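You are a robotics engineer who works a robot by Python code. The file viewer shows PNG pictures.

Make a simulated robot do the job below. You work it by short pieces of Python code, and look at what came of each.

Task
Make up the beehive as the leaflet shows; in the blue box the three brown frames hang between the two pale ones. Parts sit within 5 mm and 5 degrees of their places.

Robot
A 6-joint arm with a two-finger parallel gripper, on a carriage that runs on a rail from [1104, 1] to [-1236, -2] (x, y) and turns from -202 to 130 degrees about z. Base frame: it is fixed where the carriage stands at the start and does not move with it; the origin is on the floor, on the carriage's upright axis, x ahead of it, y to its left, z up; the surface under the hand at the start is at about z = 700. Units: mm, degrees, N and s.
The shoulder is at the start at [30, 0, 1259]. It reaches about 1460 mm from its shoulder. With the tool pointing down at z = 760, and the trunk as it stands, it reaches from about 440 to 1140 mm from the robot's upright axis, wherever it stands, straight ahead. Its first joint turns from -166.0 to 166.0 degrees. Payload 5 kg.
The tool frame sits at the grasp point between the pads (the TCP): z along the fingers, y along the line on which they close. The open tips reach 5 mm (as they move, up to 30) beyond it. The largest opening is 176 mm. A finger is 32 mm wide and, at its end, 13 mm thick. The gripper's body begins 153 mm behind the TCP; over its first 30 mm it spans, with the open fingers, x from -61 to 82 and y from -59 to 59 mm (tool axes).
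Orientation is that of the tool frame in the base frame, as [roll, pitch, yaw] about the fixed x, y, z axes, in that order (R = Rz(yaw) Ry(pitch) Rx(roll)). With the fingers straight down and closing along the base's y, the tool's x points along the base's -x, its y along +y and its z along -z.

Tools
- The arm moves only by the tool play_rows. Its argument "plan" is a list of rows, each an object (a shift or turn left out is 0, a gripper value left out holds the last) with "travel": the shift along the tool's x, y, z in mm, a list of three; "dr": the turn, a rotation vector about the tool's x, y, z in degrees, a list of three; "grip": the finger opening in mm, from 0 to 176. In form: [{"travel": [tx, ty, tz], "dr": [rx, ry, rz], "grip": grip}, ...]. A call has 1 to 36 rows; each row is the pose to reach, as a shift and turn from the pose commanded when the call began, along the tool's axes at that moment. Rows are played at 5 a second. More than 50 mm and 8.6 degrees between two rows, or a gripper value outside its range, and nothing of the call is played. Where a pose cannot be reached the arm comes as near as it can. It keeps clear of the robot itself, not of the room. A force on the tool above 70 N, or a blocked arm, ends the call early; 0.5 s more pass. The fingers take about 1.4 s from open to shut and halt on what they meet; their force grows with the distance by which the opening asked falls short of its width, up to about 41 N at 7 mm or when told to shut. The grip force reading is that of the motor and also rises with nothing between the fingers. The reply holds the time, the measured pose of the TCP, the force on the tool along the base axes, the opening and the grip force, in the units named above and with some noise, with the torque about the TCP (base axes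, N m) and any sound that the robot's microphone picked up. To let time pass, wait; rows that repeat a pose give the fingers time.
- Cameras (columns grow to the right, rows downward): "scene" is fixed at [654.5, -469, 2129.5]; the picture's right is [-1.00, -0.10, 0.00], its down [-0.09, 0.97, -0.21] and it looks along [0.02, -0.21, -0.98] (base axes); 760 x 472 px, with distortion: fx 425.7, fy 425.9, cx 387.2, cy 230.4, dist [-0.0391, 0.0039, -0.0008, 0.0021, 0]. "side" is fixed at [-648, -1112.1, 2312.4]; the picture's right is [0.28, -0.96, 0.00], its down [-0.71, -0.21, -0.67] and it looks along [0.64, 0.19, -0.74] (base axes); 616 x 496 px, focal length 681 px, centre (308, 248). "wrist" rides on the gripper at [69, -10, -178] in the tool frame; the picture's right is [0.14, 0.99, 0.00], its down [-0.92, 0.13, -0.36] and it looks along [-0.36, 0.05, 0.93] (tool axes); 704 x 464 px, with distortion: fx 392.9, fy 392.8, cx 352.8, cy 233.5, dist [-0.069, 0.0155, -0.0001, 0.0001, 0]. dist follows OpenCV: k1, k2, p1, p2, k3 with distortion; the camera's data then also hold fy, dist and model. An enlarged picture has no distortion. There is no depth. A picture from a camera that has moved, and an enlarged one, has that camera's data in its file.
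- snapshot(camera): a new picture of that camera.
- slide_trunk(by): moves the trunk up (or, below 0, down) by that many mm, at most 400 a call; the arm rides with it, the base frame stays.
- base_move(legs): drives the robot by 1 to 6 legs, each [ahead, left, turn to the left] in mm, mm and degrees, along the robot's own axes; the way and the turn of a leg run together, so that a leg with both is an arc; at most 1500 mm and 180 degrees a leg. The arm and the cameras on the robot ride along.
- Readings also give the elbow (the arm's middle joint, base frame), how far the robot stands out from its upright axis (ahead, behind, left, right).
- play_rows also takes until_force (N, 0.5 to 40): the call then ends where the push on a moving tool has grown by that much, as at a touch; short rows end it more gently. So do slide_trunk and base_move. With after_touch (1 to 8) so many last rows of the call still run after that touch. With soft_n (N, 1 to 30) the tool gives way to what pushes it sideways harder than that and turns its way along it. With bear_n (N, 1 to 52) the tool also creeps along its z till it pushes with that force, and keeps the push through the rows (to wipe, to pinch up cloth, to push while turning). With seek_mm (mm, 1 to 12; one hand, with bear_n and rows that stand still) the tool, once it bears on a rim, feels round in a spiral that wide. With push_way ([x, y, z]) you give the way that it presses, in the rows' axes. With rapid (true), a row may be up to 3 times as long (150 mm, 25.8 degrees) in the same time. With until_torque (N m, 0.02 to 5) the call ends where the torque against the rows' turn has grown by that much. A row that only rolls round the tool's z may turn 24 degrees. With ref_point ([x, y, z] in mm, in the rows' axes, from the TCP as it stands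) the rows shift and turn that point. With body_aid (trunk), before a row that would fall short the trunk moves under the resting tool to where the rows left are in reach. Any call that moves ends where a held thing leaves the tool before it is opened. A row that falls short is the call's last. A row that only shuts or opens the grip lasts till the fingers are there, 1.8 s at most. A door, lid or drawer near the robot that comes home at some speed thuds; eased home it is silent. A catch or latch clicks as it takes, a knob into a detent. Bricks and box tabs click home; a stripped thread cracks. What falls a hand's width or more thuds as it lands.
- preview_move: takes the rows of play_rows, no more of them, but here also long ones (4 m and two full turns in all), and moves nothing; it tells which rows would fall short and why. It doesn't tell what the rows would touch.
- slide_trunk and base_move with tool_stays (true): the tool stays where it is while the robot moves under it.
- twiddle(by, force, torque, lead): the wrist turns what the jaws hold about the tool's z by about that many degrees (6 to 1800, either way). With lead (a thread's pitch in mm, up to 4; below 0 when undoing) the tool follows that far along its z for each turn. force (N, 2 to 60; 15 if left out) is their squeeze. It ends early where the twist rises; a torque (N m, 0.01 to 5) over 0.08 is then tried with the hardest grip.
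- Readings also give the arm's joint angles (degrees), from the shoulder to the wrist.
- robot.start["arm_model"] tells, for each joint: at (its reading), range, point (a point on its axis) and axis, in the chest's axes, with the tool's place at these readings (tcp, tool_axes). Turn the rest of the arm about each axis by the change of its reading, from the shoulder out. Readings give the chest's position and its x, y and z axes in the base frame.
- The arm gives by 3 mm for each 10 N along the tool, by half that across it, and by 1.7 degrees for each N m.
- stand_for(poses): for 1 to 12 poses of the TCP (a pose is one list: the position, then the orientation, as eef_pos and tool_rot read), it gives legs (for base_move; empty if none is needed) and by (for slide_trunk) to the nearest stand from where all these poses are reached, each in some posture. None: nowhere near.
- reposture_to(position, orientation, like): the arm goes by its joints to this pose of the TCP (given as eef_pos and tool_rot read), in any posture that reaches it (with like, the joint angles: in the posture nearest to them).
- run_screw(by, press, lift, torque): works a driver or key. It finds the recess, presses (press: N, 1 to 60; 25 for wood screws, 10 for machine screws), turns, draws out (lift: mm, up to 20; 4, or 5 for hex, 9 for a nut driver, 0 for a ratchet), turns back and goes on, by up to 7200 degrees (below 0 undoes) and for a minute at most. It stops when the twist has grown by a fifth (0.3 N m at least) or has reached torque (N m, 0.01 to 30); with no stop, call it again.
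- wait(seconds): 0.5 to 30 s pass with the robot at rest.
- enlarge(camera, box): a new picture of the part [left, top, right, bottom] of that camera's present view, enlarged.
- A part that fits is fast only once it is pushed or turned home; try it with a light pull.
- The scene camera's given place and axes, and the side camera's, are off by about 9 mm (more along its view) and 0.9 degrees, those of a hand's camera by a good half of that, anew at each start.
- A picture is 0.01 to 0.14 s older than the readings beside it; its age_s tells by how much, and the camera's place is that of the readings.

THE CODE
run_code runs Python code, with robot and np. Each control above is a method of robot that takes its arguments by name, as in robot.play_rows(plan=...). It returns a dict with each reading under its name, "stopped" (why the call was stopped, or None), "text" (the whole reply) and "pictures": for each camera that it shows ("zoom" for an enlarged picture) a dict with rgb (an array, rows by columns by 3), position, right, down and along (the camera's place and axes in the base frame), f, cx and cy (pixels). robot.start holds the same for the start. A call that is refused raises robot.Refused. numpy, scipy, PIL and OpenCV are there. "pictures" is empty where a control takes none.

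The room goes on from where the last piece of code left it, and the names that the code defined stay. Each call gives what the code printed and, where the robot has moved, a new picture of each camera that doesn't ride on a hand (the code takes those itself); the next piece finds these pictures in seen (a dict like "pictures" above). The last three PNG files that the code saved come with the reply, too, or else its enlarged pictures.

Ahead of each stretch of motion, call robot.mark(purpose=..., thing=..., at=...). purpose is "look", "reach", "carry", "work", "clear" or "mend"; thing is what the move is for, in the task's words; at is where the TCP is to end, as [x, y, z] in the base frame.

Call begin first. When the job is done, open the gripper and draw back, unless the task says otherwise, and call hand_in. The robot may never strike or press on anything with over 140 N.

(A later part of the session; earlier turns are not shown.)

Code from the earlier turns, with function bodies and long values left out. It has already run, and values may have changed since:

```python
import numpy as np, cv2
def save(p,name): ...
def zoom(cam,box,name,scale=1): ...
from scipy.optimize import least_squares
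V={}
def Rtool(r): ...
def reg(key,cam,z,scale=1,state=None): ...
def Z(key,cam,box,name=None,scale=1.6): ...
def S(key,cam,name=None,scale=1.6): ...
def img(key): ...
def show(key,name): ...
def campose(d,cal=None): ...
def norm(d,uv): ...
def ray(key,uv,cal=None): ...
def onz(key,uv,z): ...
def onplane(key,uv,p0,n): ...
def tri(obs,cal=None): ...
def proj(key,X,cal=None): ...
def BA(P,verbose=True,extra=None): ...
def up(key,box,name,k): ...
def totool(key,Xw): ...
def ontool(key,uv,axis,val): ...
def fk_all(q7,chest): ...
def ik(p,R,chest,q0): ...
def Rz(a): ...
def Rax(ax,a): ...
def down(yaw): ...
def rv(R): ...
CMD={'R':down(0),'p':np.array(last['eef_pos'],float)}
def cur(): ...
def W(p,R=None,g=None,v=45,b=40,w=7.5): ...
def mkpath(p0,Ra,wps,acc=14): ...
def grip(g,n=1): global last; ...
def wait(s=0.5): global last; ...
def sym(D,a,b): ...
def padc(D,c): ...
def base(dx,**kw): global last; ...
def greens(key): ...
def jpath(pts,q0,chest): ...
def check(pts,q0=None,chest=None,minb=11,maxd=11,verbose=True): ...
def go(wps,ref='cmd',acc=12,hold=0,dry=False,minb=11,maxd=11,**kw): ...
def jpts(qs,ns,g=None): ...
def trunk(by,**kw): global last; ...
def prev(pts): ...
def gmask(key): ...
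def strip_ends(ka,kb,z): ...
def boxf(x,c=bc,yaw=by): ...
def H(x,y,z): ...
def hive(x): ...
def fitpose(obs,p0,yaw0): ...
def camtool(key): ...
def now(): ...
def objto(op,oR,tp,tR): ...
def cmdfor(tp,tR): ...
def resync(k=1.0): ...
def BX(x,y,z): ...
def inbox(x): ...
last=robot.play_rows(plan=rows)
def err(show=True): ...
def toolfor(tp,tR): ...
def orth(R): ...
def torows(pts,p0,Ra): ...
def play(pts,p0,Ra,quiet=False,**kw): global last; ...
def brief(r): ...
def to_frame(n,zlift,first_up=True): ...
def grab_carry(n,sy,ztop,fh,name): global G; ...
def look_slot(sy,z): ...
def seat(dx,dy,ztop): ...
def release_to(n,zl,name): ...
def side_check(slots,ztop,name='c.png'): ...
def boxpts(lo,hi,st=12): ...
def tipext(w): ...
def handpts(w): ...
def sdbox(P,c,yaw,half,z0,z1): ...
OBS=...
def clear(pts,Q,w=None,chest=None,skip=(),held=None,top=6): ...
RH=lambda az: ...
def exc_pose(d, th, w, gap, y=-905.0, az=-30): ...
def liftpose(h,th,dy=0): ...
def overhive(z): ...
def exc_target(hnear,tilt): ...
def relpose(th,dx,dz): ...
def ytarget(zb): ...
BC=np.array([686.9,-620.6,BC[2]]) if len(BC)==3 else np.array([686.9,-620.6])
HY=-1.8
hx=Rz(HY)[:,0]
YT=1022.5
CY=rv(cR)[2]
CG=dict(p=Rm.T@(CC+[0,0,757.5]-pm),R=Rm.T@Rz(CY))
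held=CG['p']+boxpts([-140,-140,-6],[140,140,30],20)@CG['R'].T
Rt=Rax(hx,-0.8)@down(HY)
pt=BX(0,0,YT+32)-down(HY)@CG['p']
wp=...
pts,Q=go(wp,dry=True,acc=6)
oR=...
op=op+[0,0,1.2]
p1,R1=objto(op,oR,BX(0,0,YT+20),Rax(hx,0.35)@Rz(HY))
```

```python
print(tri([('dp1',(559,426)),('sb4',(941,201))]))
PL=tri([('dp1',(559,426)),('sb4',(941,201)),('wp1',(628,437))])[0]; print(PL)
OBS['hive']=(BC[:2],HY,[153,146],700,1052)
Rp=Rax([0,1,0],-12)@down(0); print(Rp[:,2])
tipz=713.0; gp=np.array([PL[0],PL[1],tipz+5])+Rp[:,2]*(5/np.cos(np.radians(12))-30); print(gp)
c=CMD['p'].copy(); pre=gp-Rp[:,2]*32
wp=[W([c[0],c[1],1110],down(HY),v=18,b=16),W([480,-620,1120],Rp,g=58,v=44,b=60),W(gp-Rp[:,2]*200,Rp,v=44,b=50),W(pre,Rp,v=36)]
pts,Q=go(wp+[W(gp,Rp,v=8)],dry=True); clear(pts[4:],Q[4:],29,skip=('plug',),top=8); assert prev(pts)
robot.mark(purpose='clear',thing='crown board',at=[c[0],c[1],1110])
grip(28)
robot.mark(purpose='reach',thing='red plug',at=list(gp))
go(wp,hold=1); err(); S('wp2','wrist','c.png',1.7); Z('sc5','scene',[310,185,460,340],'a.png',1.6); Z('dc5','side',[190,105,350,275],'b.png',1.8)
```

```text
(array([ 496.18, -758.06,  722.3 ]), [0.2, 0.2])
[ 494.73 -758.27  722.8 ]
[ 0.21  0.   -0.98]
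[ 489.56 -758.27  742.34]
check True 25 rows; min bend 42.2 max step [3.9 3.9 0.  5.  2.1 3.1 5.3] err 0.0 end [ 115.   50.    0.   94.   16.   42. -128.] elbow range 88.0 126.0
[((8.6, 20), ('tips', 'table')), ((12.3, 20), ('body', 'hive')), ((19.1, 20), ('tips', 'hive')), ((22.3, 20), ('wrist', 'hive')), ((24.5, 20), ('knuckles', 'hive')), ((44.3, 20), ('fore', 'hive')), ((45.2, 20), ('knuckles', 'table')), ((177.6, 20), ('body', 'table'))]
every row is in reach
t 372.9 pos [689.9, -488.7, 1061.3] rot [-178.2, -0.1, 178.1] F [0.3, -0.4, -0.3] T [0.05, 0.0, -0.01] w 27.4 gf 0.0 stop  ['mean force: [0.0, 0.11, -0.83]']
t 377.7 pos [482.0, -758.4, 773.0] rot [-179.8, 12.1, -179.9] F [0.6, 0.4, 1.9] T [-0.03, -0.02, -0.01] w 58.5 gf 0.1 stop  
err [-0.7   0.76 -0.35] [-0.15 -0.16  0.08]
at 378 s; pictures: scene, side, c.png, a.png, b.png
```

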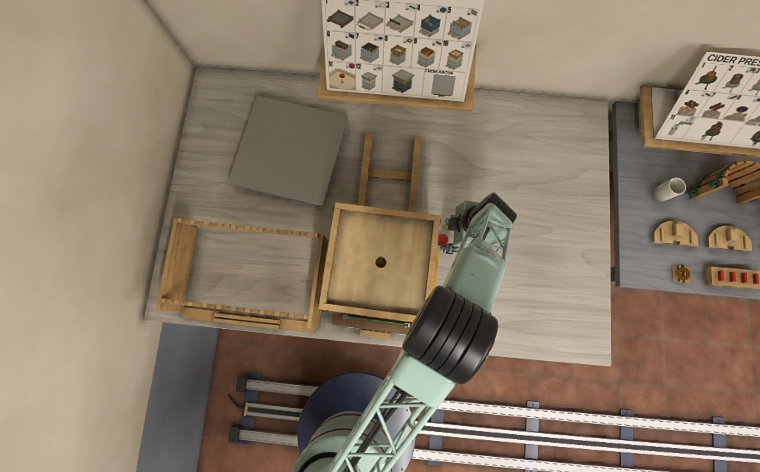

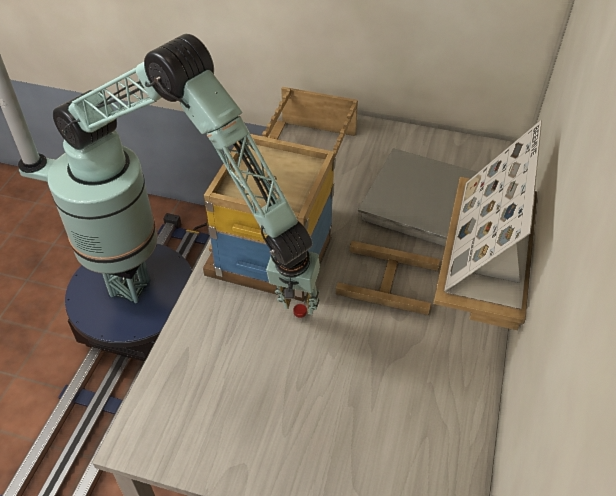

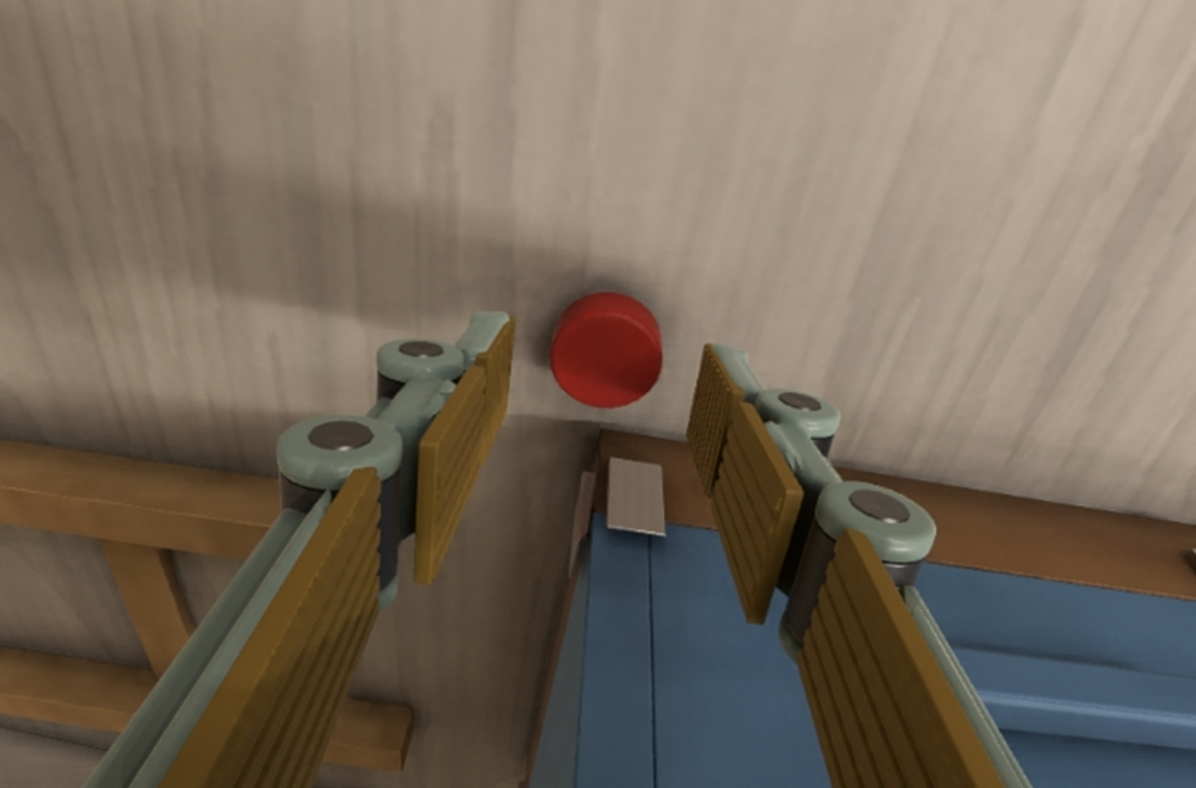

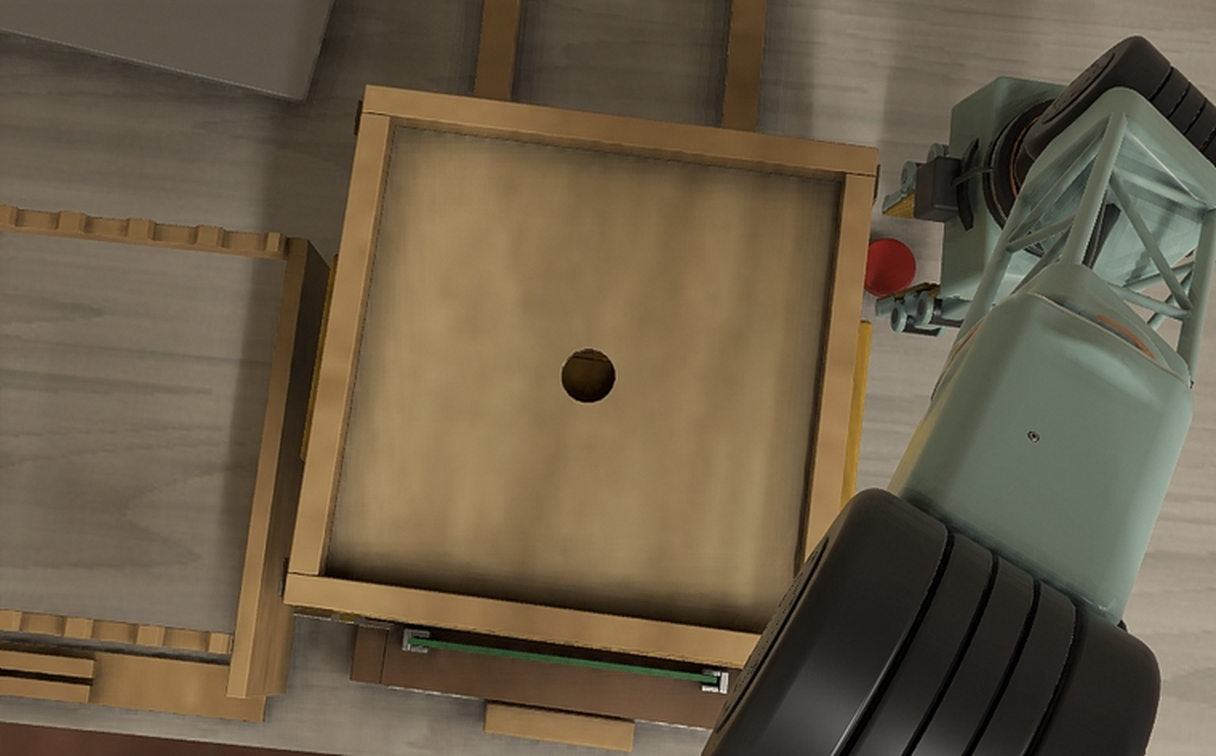

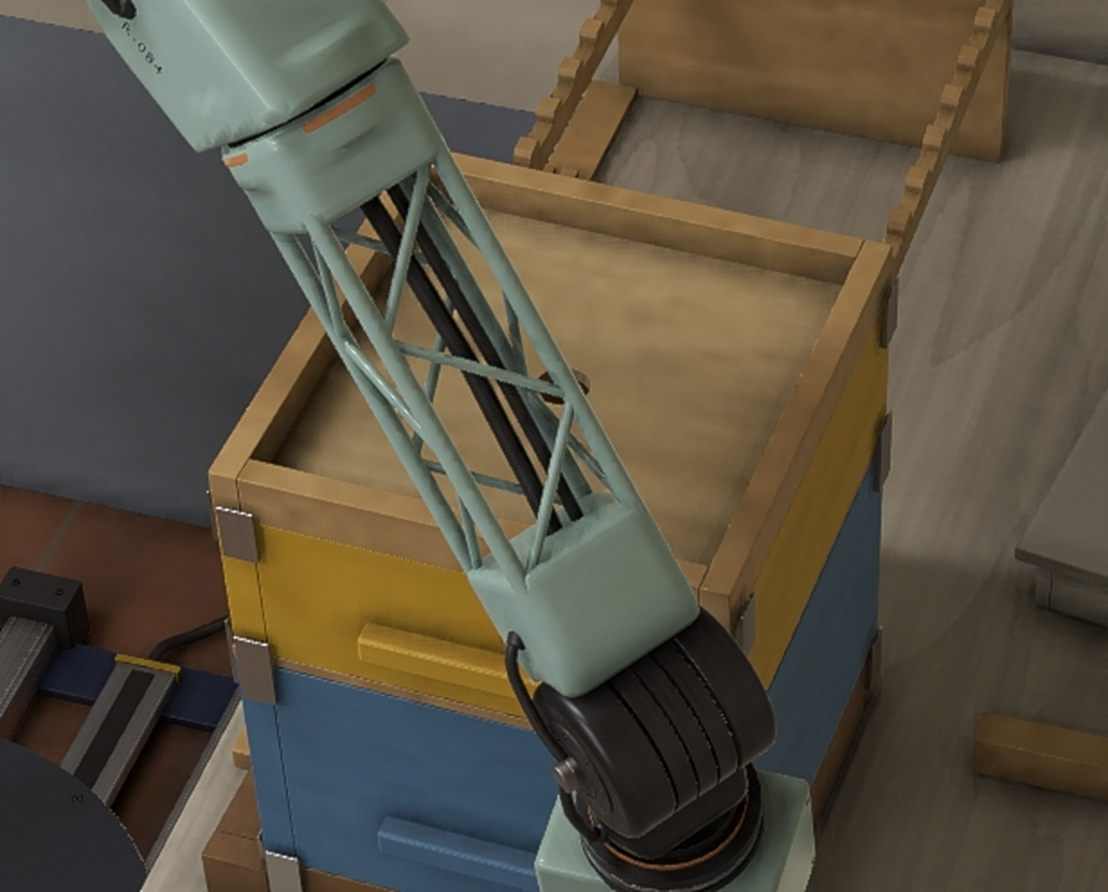

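```python
pw=onz('wp2',(606.5,358),722.5); print('plug by wrist',pw)
HOLE=tri([('sc4',(588,376)),('dc4',(563,386))]); print(HOLE); HOLE=onz('sc5',(588,376),YT+8); print(HOLE,inbox(HOLE))
gp2=gp+[0.5*(pw[0]-PL[0]),0.6,-0.8]
r=go([W(gp2,Rp,v=9)],until_force=5,acc=5); assert not r['stopped']
grip(0); assert 36<last['grip_width']<43
S('wp3','wrist','c.png',1.7)
pm,Rm=now(); pm=(pm+cur()[0])/2; PG=Rm.T@(np.array([(pw[0]+496.2)/2,pm[1],722.5])-pm); print(PG)
c=CMD['p'].copy(); pt=HOLE*[1,1,0]+[0,0,YT+8+21+9]-Rp@PG
wp=[W(c+[0,0,14],Rp,v=10,b=6),W(c+[-25,10,200],Rp,v=42,b=60),W([480,-700,1118],Rp,v=42,b=40),W(pt+[0,0,38],Rp,v=42,b=25),W(pt,Rp,v=16)]
pts,Q=go(wp,dry=True); clear(pts[:-4],Q[:-4],40,skip=('plug',),held=PG+boxpts([-20,-20,0],[20,20,22],8)); assert prev(pts)
robot.mark(purpose='carry',thing='red plug',at=list(pt-[0,0,15]))
go(wp,hold=1); err(); Z('wp4','wrist',[290,150,430,260],'a.png',1.7); Z('dp4','side',[250,150,300,195],'b.png',1.8)
```

```text
plug by wrist [ 495.4  -756.64  722.5 ]
(array([ 685.99, -620.51, 1031.24]), [0.3, 0.3])
[ 686.16 -620.91 1030.5 ] [  -0.73   -0.33 1030.5 ]
t 379.5 pos [489.9, -758.4, 740.5] rot [-179.9, 12.1, -179.9] F [0.7, 0.8, -0.1] T [0.03, 0.04, -0.02] w 58.5 gf 0.0 stop  
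t 380.6 pos [490.1, -758.9, 740.8] rot [-179.9, 12.1, -179.9] F [0.5, 1.4, 0.5] T [-0.01, -0.04, 0.01] w 39.1 gf 40.3 stop  ['mean force: [0.03, 0.0, 0.25]']
[-1.39  0.02 19.53]
check True 20 rows; min bend 42.5 max step [2.5 2.9 0.  4.1 0.8 3.5 2. ] err 0.0 end [ 104.   17.    0.  109.   14.   58. -112.] elbow range 87.0 109.0
[((1.7, 0), ('held', 'table')), ((9.9, 0), ('held', 'hive')), ((11.9, 0), ('body', 'hive')), ((13.9, 0), ('tips', 'table')), ((18.4, 0), ('tips', 'hive')), ((22.9, 0), ('wrist', 'hive'))]
every row is in reach
t 385.2 pos [679.9, -619.7, 1079.5] rot [-179.9, 12.1, -179.9] F [0.1, 0.7, -0.1] T [-0.03, -0.03, 0.0] w 39.1 gf 40.3 stop  
err [-0.48  1.66  0.26] [-0.09 -0.1   0.15]
at 385 s; pictures: scene, side, c.png, a.png, b.png
```

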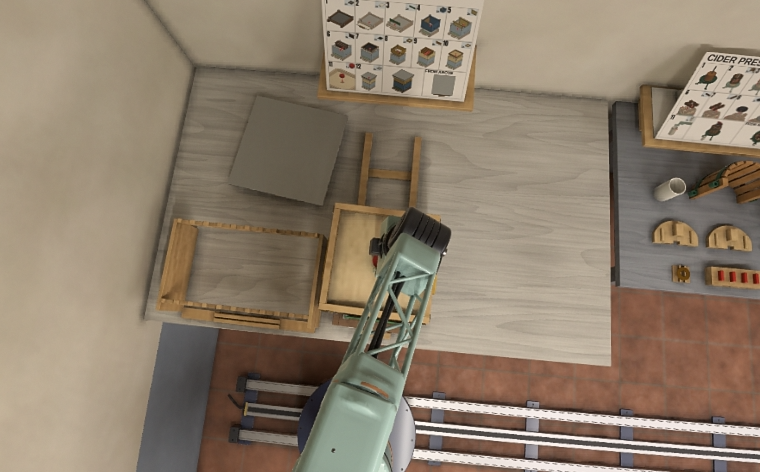

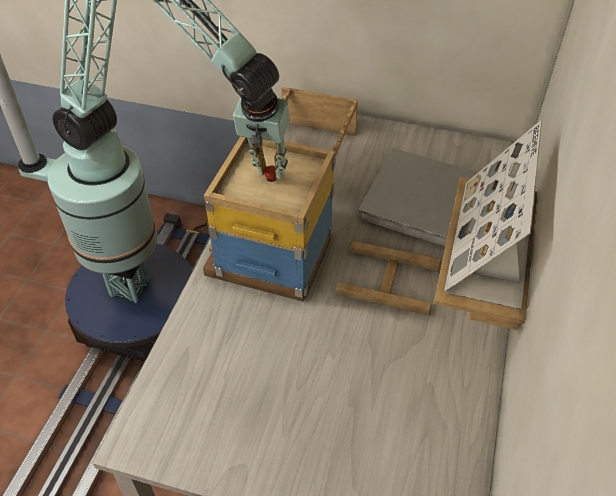

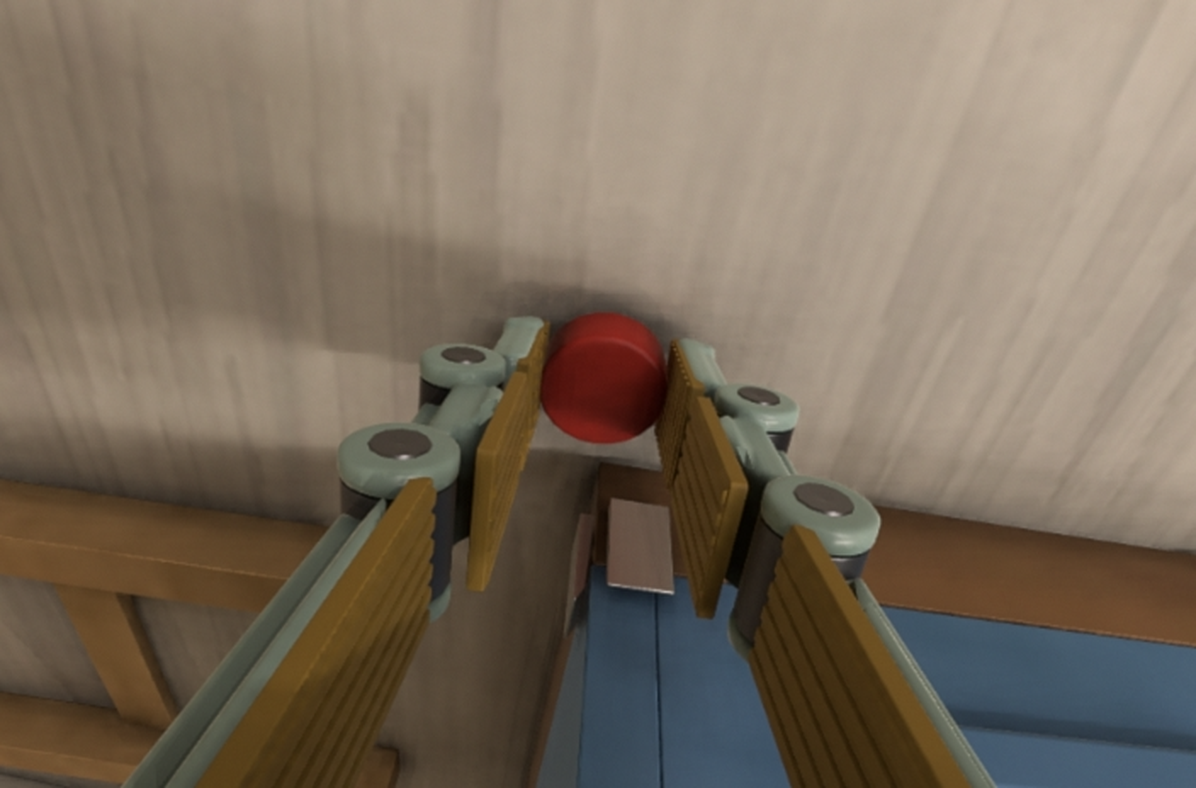

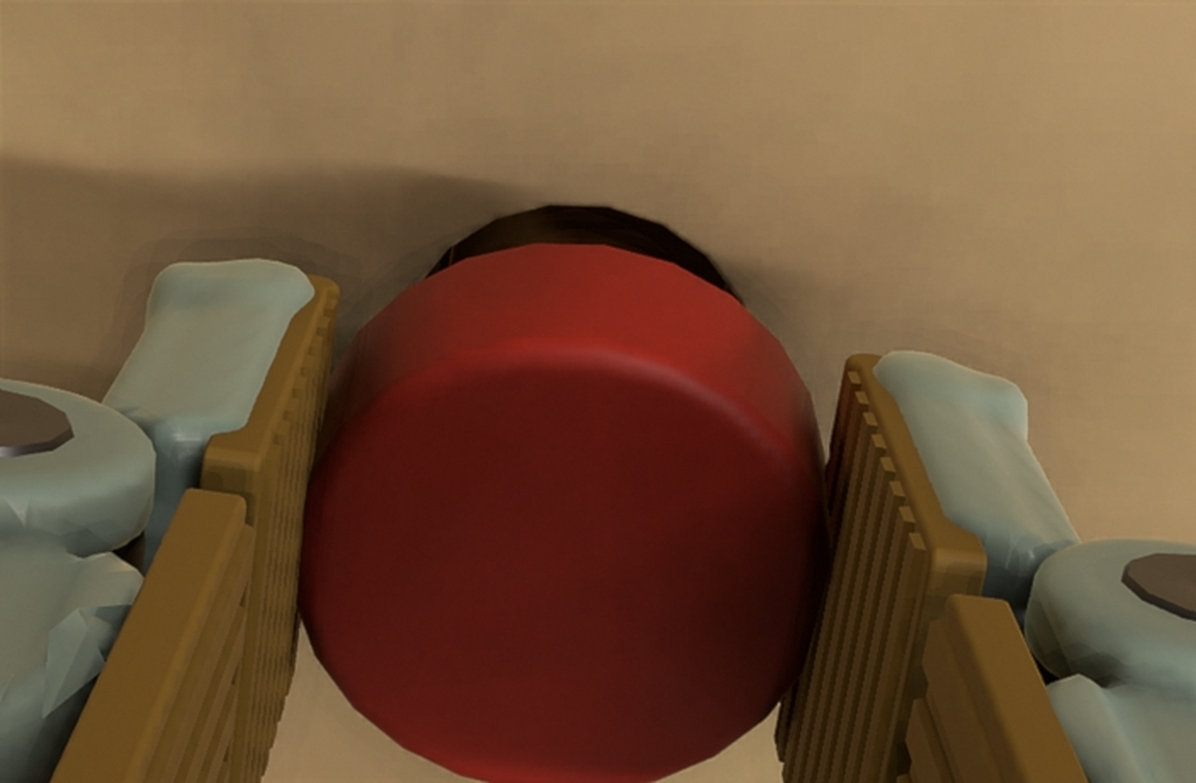

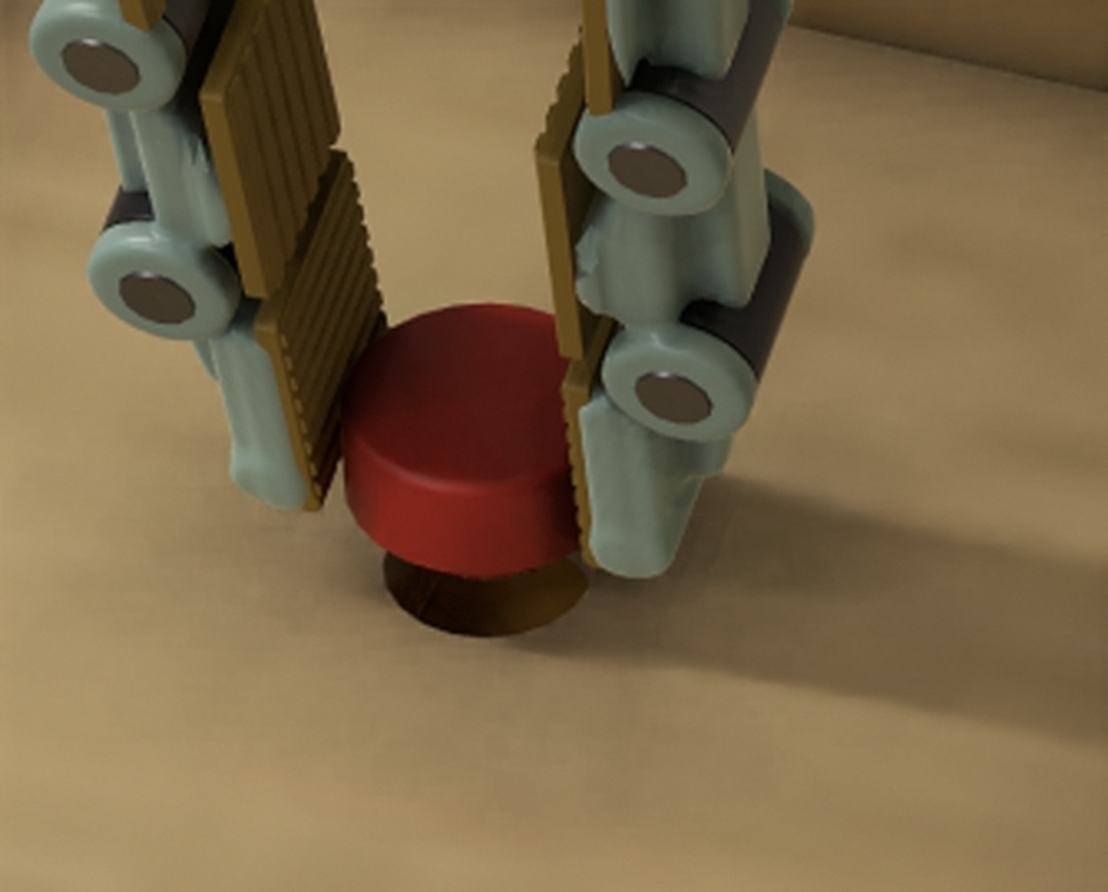

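```python
def circ(key,uvs,z,r=None):
    P=np.array([onz(key,uv,z)[:2] for uv in uvs])
    s=least_squares(lambda x: np.linalg.norm(P-x[:2],axis=1)-(r if r else x[2]),np.r_[686,-620,18.]); return s.x.round(2),np.abs(s.fun).max().round(2)
zt=(V['wp4']['tcp']+V['wp4']['Rt']@PG)[2]; print(zt)
print('hole',circ('wp4',[(425,278),(455,243),(494,218),(550,206),(607,208),(660,224),(708,254),(745,305)],YT+8,15))
print('cap bottom',circ('wp4',[(357,330),(400,295),(470,258),(540,244),(606,246),(680,266),(745,306),(795,375)],zt-15.5,20))
print('cap top',circ('wp4',[(300,560),(303,620),(345,700),(406,750),(640,778),(740,738),(779,700),(828,540)],zt-1,20))
print('side hole',onz('dp4',(486,569),YT+8),circ('dp4',[(384,570),(400,605),(440,630),(486,636),(540,626),(575,603),(589,575)],YT+8))
print('side cap',circ('dp4',[(345,490),(365,535),(420,568),(480,577),(540,569),(580,550)],zt-15.5,20))
```

```text
1060.6939908247643
hole (array([ 686.36, -619.49,   18.  ]), np.float64(0.22))
cap bottom (array([ 687.53, -619.75,   18.  ]), np.float64(0.2))
cap top (array([ 687.93, -619.54,   18.  ]), np.float64(0.56))
side hole [ 685.66 -620.2  1030.5 ] (array([ 686.15, -620.28,   14.47]), np.float64(0.1))
side cap (array([ 687.76, -620.18,   18.  ]), np.float64(0.25))
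at 385 s; pictures: none, as the robot has not moved
```

```python
c=CMD['p'].copy(); z0=cur()[0][2]; cor=np.array([-0.7,0.9,0])
r=go([W(c+cor+[0,0,-3],Rp,v=3,b=1),W(c+cor+[0,0,-19],Rp,v=2.5)],acc=3,until_force=8); err(); print('went down',z0-cur()[0][2]); print(r['text'][-300:])
Z('wp5','wrist',[290,150,430,260],'a.png',1.7); Z('dp5','side',[250,150,300,195],'b.png',1.8)
```

```text
t 387.5 pos [680.3, -618.8, 1065.4] rot [-179.9, 12.1, -179.9] F [0.1, -0.6, 1.3] T [0.01, 0.04, -0.04] w 39.1 gf 40.8 stop stopped in row 8: the force on the tool changed by as much a 
err [ 0.01  1.15 -0.33] [-0.08 -0.14  0.1 ]
went down 14.099999999999909
88.0]
chest position: [741.3, 1.6, 1037.1]
chest axes: [[1.0, -0.0009, 0.0], [0.0009, 1.0, 0.0], [0.0, 0.0, 1.0]]
stops so far: 1, the hardest at 105 N
stopped in row 8: the force on the tool changed by as much as was asked; the commanded pose now lies on the row's line, as far along as the tool got
at 387 s; pictures: scene, side, a.png, b.png
```

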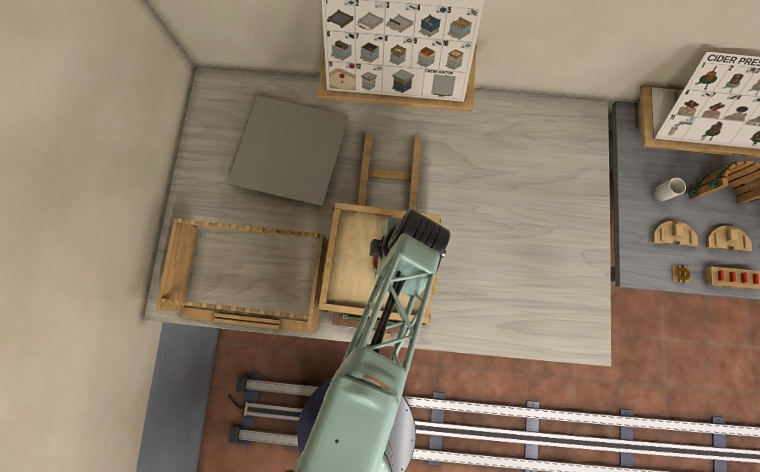

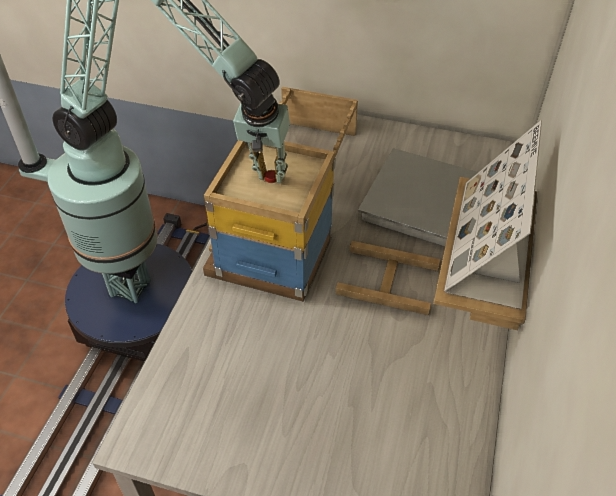

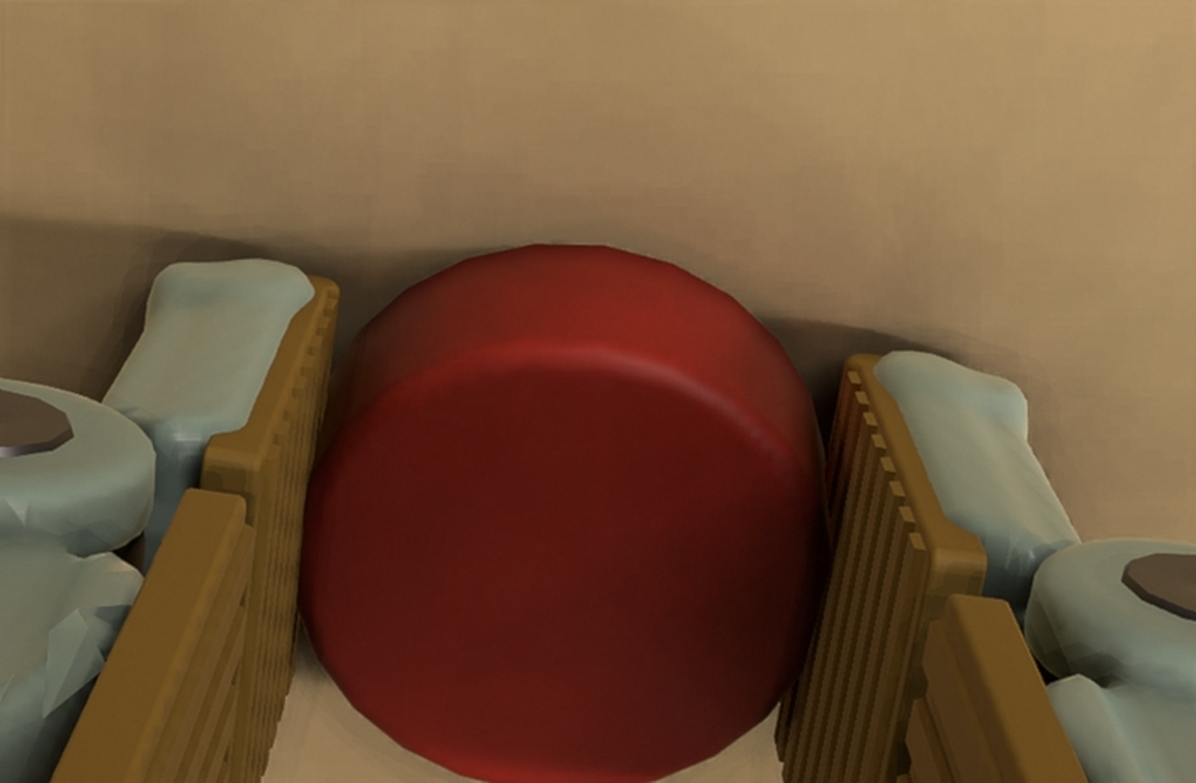

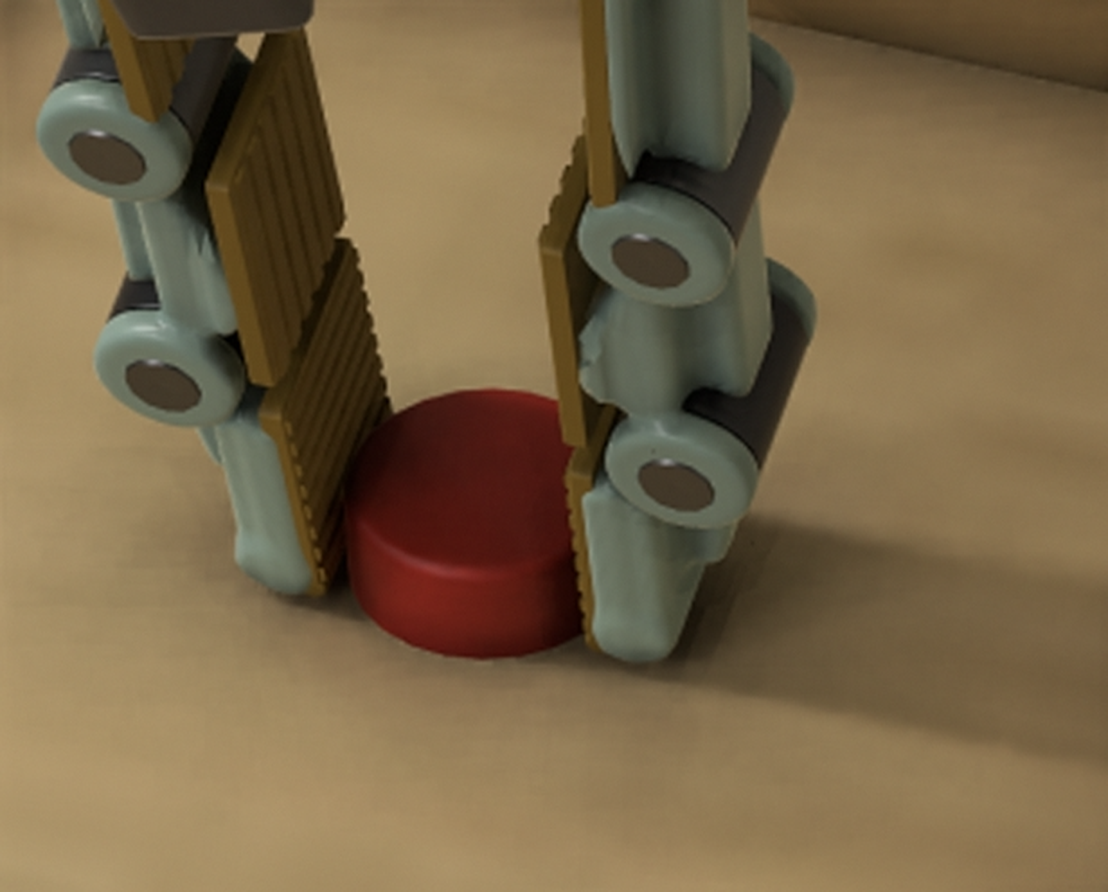

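```python
print('cap bottom on floor',circ('dp5',[(351,575),(372,620),(425,650),(485,658),(545,650),(580,634)],YT+8,20))
RC=np.array([1053.2,-1020.8,0]); RY=-8.07; rx=Rz(RY)[:,0]; ry=Rz(RY)[:,1]
OBS.pop('plug'); OBS['stand1']=([602,-978],0,[11,143],700,729.5); OBS['stand2']=([789,-978],0,[11,143],700,729.5); OBS['stand3']=([695,-978],0,[90,15],700,729.5)
def roof_pose(d,th,w,gap):
    R=Rax(ry,th)@RH(RY); e=RC-rx*169+[0,0,747.5-gap]; return e+R[:,2]*(d-tipext(w))+R[:,1]*w/2,R
pr,Rr_=roof_pose(12,15,26,3)
pp,Rpp=BX(-169+11-28,0,1055.5),RH(HY)
for bx,tz in [(741,0),(741,200),(741,340),(450,0),(450,200),(300,0),(200,0),(100,0),(1000,0)]:
    ch=np.array([bx,1.5,1037.1+tz]); q,e=ik(pr,Rr_,ch,[100,60,0,90,90,70,-80]); q2,e2=ik(pp,Rpp,ch,q)
    print(bx,tz,q.round(0),round(e,1),q2.round(0),round(e2,1)); clear([(pr,Rr_,26)],[q],26,chest=ch,skip=(('tips','roof'),('knuckles','roof')),top=5)
print(fk_all(q,ch)[2].round(0))
```

```text
cap bottom on floor (array([ 687.22, -620.37,   18.  ]), np.float64(0.33))
741 0 [103.  74.   0.  66.  77.  82. -49.] 0.0 [135.  52.   0.  92.  53. 114. -61.] 0.0
[((-60.4, 0), ('fore', 'hive')), ((0.1, 0), ('knuckles', 'stand2')), ((3.6, 0), ('knuckles', 'stand3')), ((14.6, 0), ('body', 'stand3')), ((24.4, 0), ('knuckles', 'table'))]
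741 200 [103.  90.   0.  52.  77.  81. -51.] 0.0 [135.  66.   0.  89.  50. 107. -71.] 0.0
[((-52.4, 0), ('fore', 'hive')), ((0.1, 0), ('knuckles', 'stand2')), ((3.6, 0), ('knuckles', 'stand3')), ((14.6, 0), ('body', 'stand3')), ((24.4, 0), ('knuckles', 'table'))]
741 340 [103. 107.   0.  27.  76.  83. -44.] 0.0 [135.  77.   0.  82.  49. 104. -74.] 0.0
[((-80.6, 0), ('fore', 'hive')), ((0.1, 0), ('knuckles', 'stand2')), ((3.6, 0), ('knuckles', 'stand3')), ((14.6, 0), ('body', 'stand3')), ((24.4, 0), ('knuckles', 'table'))]
450 0 [ 86.  72.   0.  70.  91.  71. -51.] 0.0 [117.  43.   0. 117.  66.  99. -72.] 0.0
[((-52.3, 0), ('fore', 'hive')), ((0.1, 0), ('knuckles', 'stand2')), ((3.6, 0), ('knuckles', 'stand3')), ((14.6, 0), ('body', 'stand3')), ((24.4, 0), ('knuckles', 'table'))]
450 200 [ 86.  88.   0.  57.  92.  71. -54.] 0.0 [117.  60.   0. 114.  65.  93. -85.] 0.0
[((-42.3, 0), ('fore', 'hive')), ((0.1, 0), ('knuckles', 'stand2')), ((3.6, 0), ('knuckles', 'stand3')), ((14.6, 0), ('body', 'stand3')), ((24.4, 0), ('knuckles', 'table'))]
300 0 [ 77.  74.   0.  65.  96.  65. -48.] 0.0 [105.  41.   0. 124.  77.  93. -75.] 0.0
[((-45.9, 0), ('fore', 'hive')), ((0.1, 0), ('knuckles', 'stand2')), ((3.6, 0), ('knuckles', 'stand3')), ((14.6, 0), ('body', 'stand3')), ((24.4, 0), ('knuckles', 'table'))]
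200 0 [ 71.  76.   0.  59.  98.  61. -44.] 0.0 [ 96.  40.   0. 126.  86.  91. -77.] 0.0
[((-26.0, 0), ('fore', 'hive')), ((0.1, 0), ('knuckles', 'stand2')), ((3.6, 0), ('knuckles', 'stand3')), ((14.6, 0), ('body', 'stand3')), ((24.4, 0), ('knuckles', 'table'))]
100 0 [ 66.  80.   0.  49.  98.  56. -37.] 0.0 [ 86.  40.   0. 126.  95.  89. -77.] 0.0
[((-11.1, 0), ('fore', 'hive')), ((0.1, 0), ('knuckles', 'stand2')), ((3.6, 0), ('knuckles', 'stand3')), ((14.6, 0), ('body', 'stand3')), ((24.4, 0), ('knuckles', 'table'))]
1000 0 [117.  83.   0.  42.  67.  96. -38.] 0.0 [147.  58.   0.  70.  53. 115. -51.] 91.0
[((-116.7, 0), ('fore', 'hive')), ((0.1, 0), ('knuckles', 'stand2')), ((3.6, 0), ('knuckles', 'stand3')), ((14.6, 0), ('body', 'stand3')), ((24.4, 0), ('knuckles', 'table'))]
[[1030.    2.  859.]
 [1030.    2. 1037.]
 [ 944. -171. 1062.]
 [ 739. -580. 1076.]
 [ 673. -714. 1028.]
 [ 555. -950.  848.]
 [ 621. -960.  830.]]
at 387 s; pictures: none, as the robot has not moved
```

```python
OBS['hive']=(BC[:2],HY,[146,146],700,1051)
def armclear(q,ch,r=62):
    J=fk_all(q,ch)[2]; P=np.vstack([np.linspace(J[3],J[4],10),np.linspace(J[4],J[5],14),np.linspace(J[3],J[5],20)]); ob=OBS['hive']
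    return sdbox(P,np.array(ob[0]),*ob[1:]).min()-r
for th in (15,20,25,30,35,40,45):
    row=[]
    for bx in (741,500,300,200,100,0,-100):
        for tz in (0,):
            ch=np.array([bx,1.5,1037.1+tz]); pr,Rr_=roof_pose(12,th,26,3); q,e=ik(pr,Rr_,ch,[80,70,0,60,90,60,-50])
            row.append((bx,round(armclear(q,ch)),round(q[3]),round(q[5])) if e<1 else (bx,None))
    print(th,row)
for th in (20,30):
  for tz in (100,200,300):
    row=[]
    for bx in (741,500,300,200,100,0,-100):
        ch=np.array([bx,1.5,1037.1+tz]); pr,Rr_=roof_pose(12,th,26,3); q,e=ik(pr,Rr_,ch,[80,70,0,60,90,60,-50])
        row.append((bx,round(armclear(q,ch)),round(q[3]),round(q[5])) if e<1 else (bx,None))
    print(th,tz,row)
```

```text
15 [(741, -68, 66, 82), (500, -60, 71, 72), (300, -35, 65, 65), (200, -18, 59, 61), (100, -1, 49, 56), (0, 13, 32, 51), (-100, None)]
20 [(741, -52, 67, 78), (500, -45, 72, 68), (300, -43, 66, 61), (200, -25, 59, 57), (100, -9, 49, 52), (0, 6, 31, 48), (-100, None)]
25 [(741, -40, 68, 74), (500, -31, 72, 64), (300, -44, 66, 57), (200, -34, 59, 53), (100, -18, 48, 50), (0, -2, 29, 47), (-100, None)]
30 [(741, -25, 69, 70), (500, -18, 72, 61), (300, -31, 65, 53), (200, -39, 58, 50), (100, -28, 46, 47), (0, -12, 24, 48), (-100, None)]
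35 [(741, -8, 70, 67), (500, -4, 72, 57), (300, -18, 64, 51), (200, -33, 56, 48), (100, -39, 44, 47), (0, -23, 9, 53), (-100, None)]
40 [(741, 6, 70, 63), (500, 9, 71, 54), (300, -5, 62, 48), (200, -21, 54, 47), (100, -46, 40, 47), (0, None), (-100, None)]
45 [(741, 21, 70, 60), (500, 22, 70, 52), (300, 6, 60, 47), (200, -11, 51, 47), (100, -43, 35, 49), (0, None), (-100, None)]
20 100 [(741, -43, 62, 77), (500, -33, 67, 68), (300, -39, 61, 61), (200, -26, 54, 57), (100, -9, 42, 52), (0, 6, 12, 49), (-100, None)]
20 200 [(741, -40, 55, 77), (500, -28, 60, 68), (300, -37, 53, 61), (200, -26, 45, 57), (100, -9, 29, 52), (0, None), (-100, None)]
20 300 [(741, -48, 42, 77), (500, -34, 49, 68), (300, -42, 40, 61), (200, -26, 27, 57), (100, None), (0, None), (-100, None)]
30 100 [(741, -11, 66, 69), (500, -3, 69, 60), (300, -18, 61, 53), (200, -31, 53, 50), (100, -28, 41, 47), (0, None), (-100, None)]
30 200 [(741, -3, 60, 68), (500, 5, 63, 59), (300, -11, 55, 53), (200, -28, 46, 50), (100, -28, 30, 47), (0, None), (-100, None)]
30 300 [(741, -4, 50, 68), (500, 5, 54, 59), (300, -15, 45, 53), (200, -36, 33, 50), (100, None), (0, None), (-100, None)]
at 387 s; pictures: none, as the robot has not moved
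```

```python
print('shelf bottom corner',tri([('we1',(922,328)),('we4',(953,346)),('we5',(547,252))]))
print('shelf top corner',tri([('we1',(938,333)),('we4',(971,351)),('we5',(565,254)),('dc1',(859,300)),('sc1',(786,70))]))
print('bracket a',tri([('we1',(793,390)),('we4',(813,411)),('we5',(456,342)),('wb4',(470,699))]))
print('bracket b',tri([('we1',(866,418)),('we4',(890,444)),('we5',(528,350)),('wb4',(521,735))]))
Z('ds','side',[420,170,545,340],'a.png',1.8); Z('sr','scene',[215,85,360,212],'b.png',1.6); show('wb4','c.png')
```

```text
shelf bottom corner (array([  930.11, -1121.14,   930.07]), [0.9, 0.6, 0.4])
shelf top corner (array([  936.06, -1124.47,   947.22]), [0.3, 1.1, 0.6, 1.3, 1.2])
bracket a (array([ 523.05, -852.14,  861.63]), [55.7, 73.9, 82.7, 78.9])
bracket b (array([ 537.43, -869.08,  889.08]), [57.7, 78.9, 74.1, 93.3])
at 387 s; pictures: a.png, b.png, c.png
```

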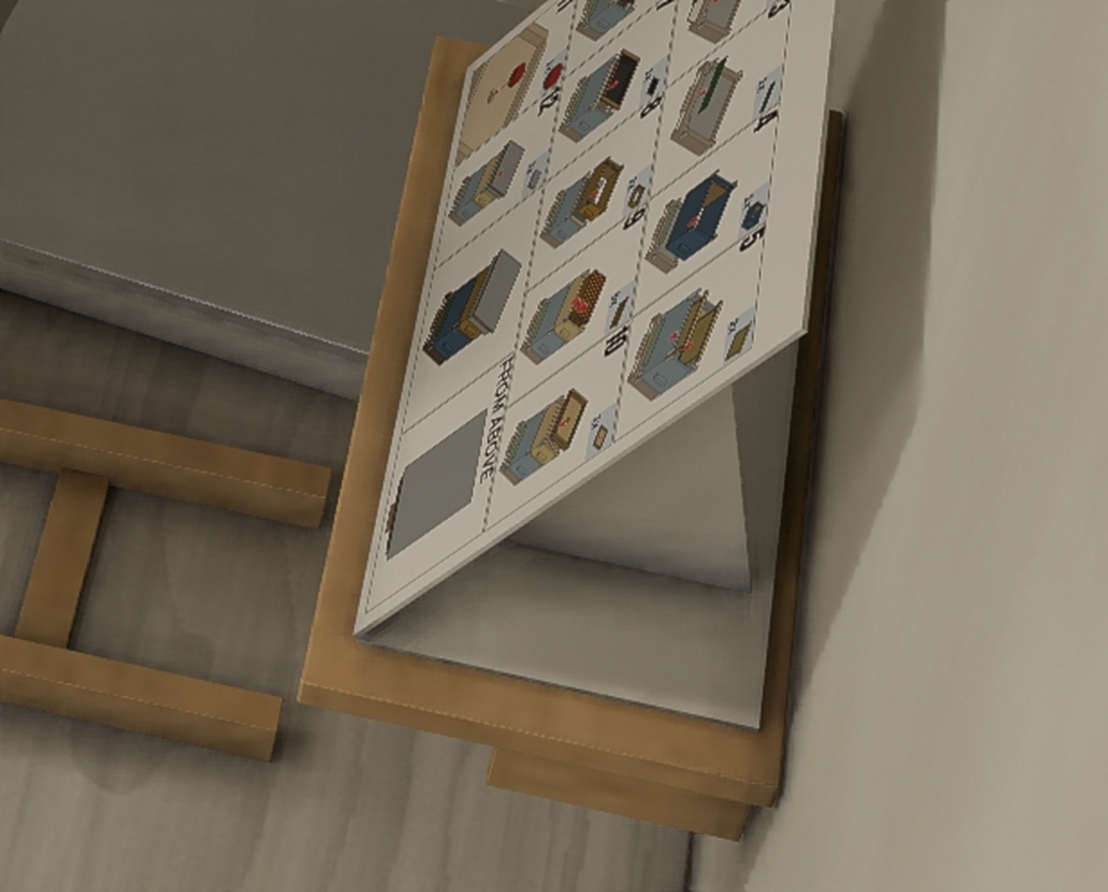

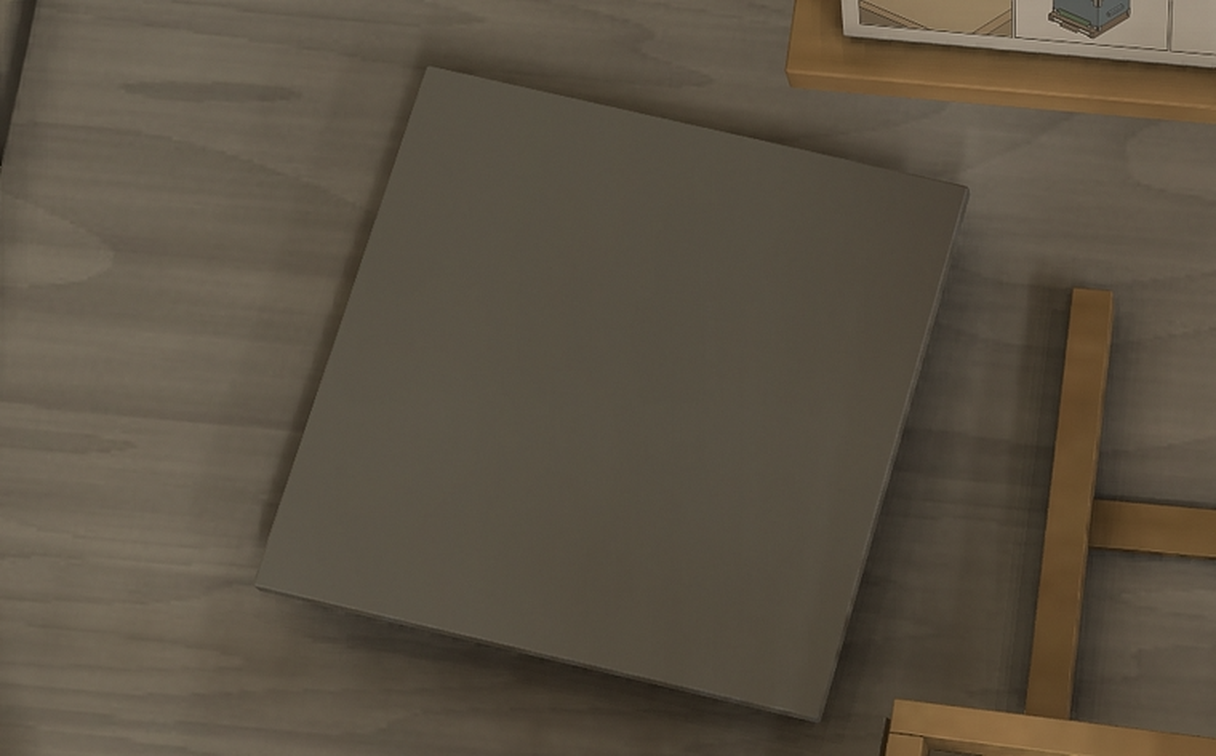

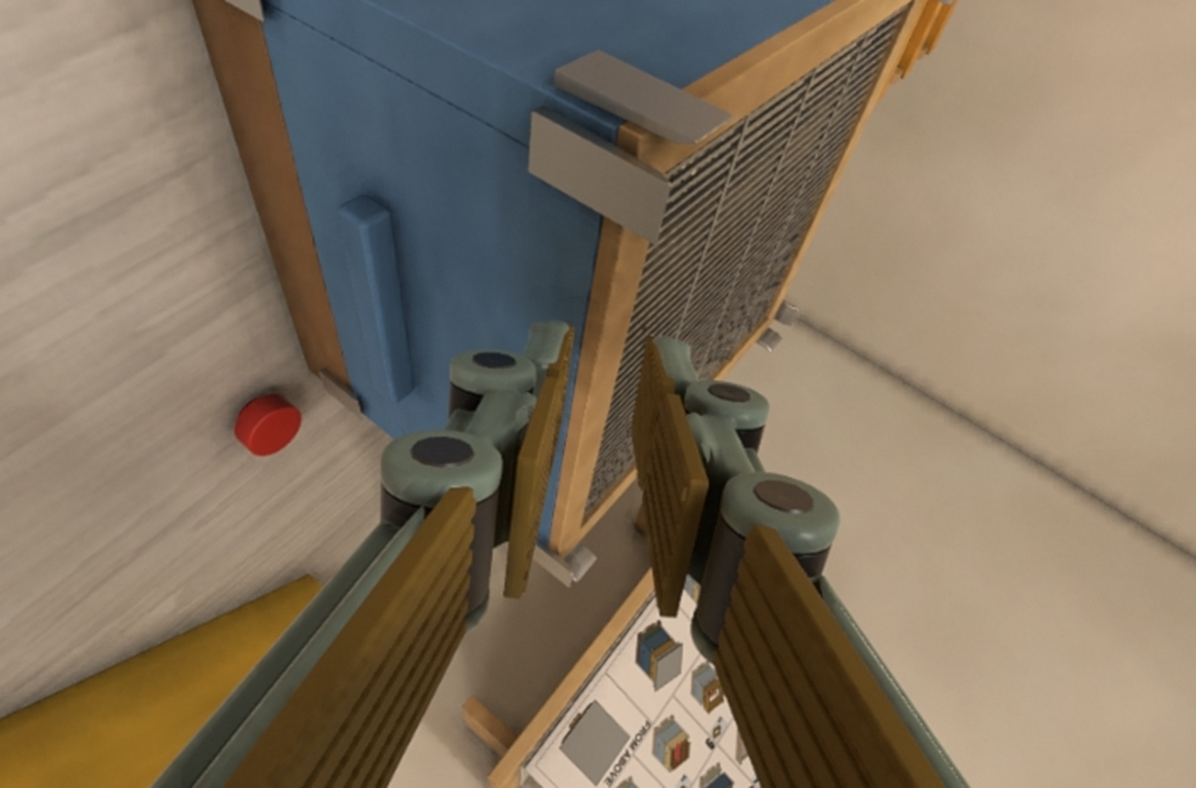

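```python
print('bracket a',tri([('we1',(793,390)),('we4',(813,411)),('we5',(456,342))]))
print('bracket b',tri([('we1',(866,418)),('we4',(890,444)),('we5',(528,350))]))
print('other bracket',tri([('wb4',(464,709)),('ds',(488,786))]),tri([('wb4',(497,756)),('ds',(493,750))]))
P=np.array([onz('sr',uv,757.5) for uv in [(428,66),(968,186),(820,718),(255,586)]]); print(P,P.mean(0),[np.linalg.norm(P[i]-P[(i+1)%4]).round(1) for i in range(4)])
for uv,k in [((1052,536),'wr2'),((483,640),'wr1'),((157,607),'dc1'),((750,795),'dc1'),((340,22),'wr1'),((176,612),'dc1')]: print(k,Rz(-RY)@(onz(k,uv,701.7)-RC))
print('plate under-edge',Rz(-RY)@(onplane('dc1',(130,545),RC-rx*169,rx)-RC),Rz(-RY)@(onplane('dc1',(130,531),RC-rx*169,rx)-RC))
```

```text
bracket a (array([  885.17, -1216.24,   848.79]), [1.4, 0.8, 0.6])
bracket b (array([  879.34, -1208.12,   922.76]), [0.9, 1.1, 1.7])
other bracket (array([  494.49, -1224.9 ,   852.59]), [0.1, 0.1]) (array([  476.24, -1220.05,   913.35]), [5.8, 5.8])
[[ 1196.3  -1211.27   757.5 ]
 [  862.1  -1163.95   757.5 ]
 [  908.32  -828.92   757.5 ]
 [ 1243.32  -876.16   757.5 ]] [ 1052.51 -1020.08   757.5 ] [np.float64(337.5), np.float64(338.2), np.float64(338.3), np.float64(338.4)]
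wr2 [156.05 157.51 701.7 ]
wr1 [-165.42 -150.71  701.7 ]
dc1 [-155.9   157.48  701.7 ]
dc1 [-156.51 -126.32  701.7 ]
wr1 [-164.47   57.64  701.7 ]
dc1 [-155.3  148.3  701.7]
plate under-edge [-169.    168.57  749.2 ] [-169.    169.09  757.89]
at 387 s; pictures: none, as the robot has not moved
```

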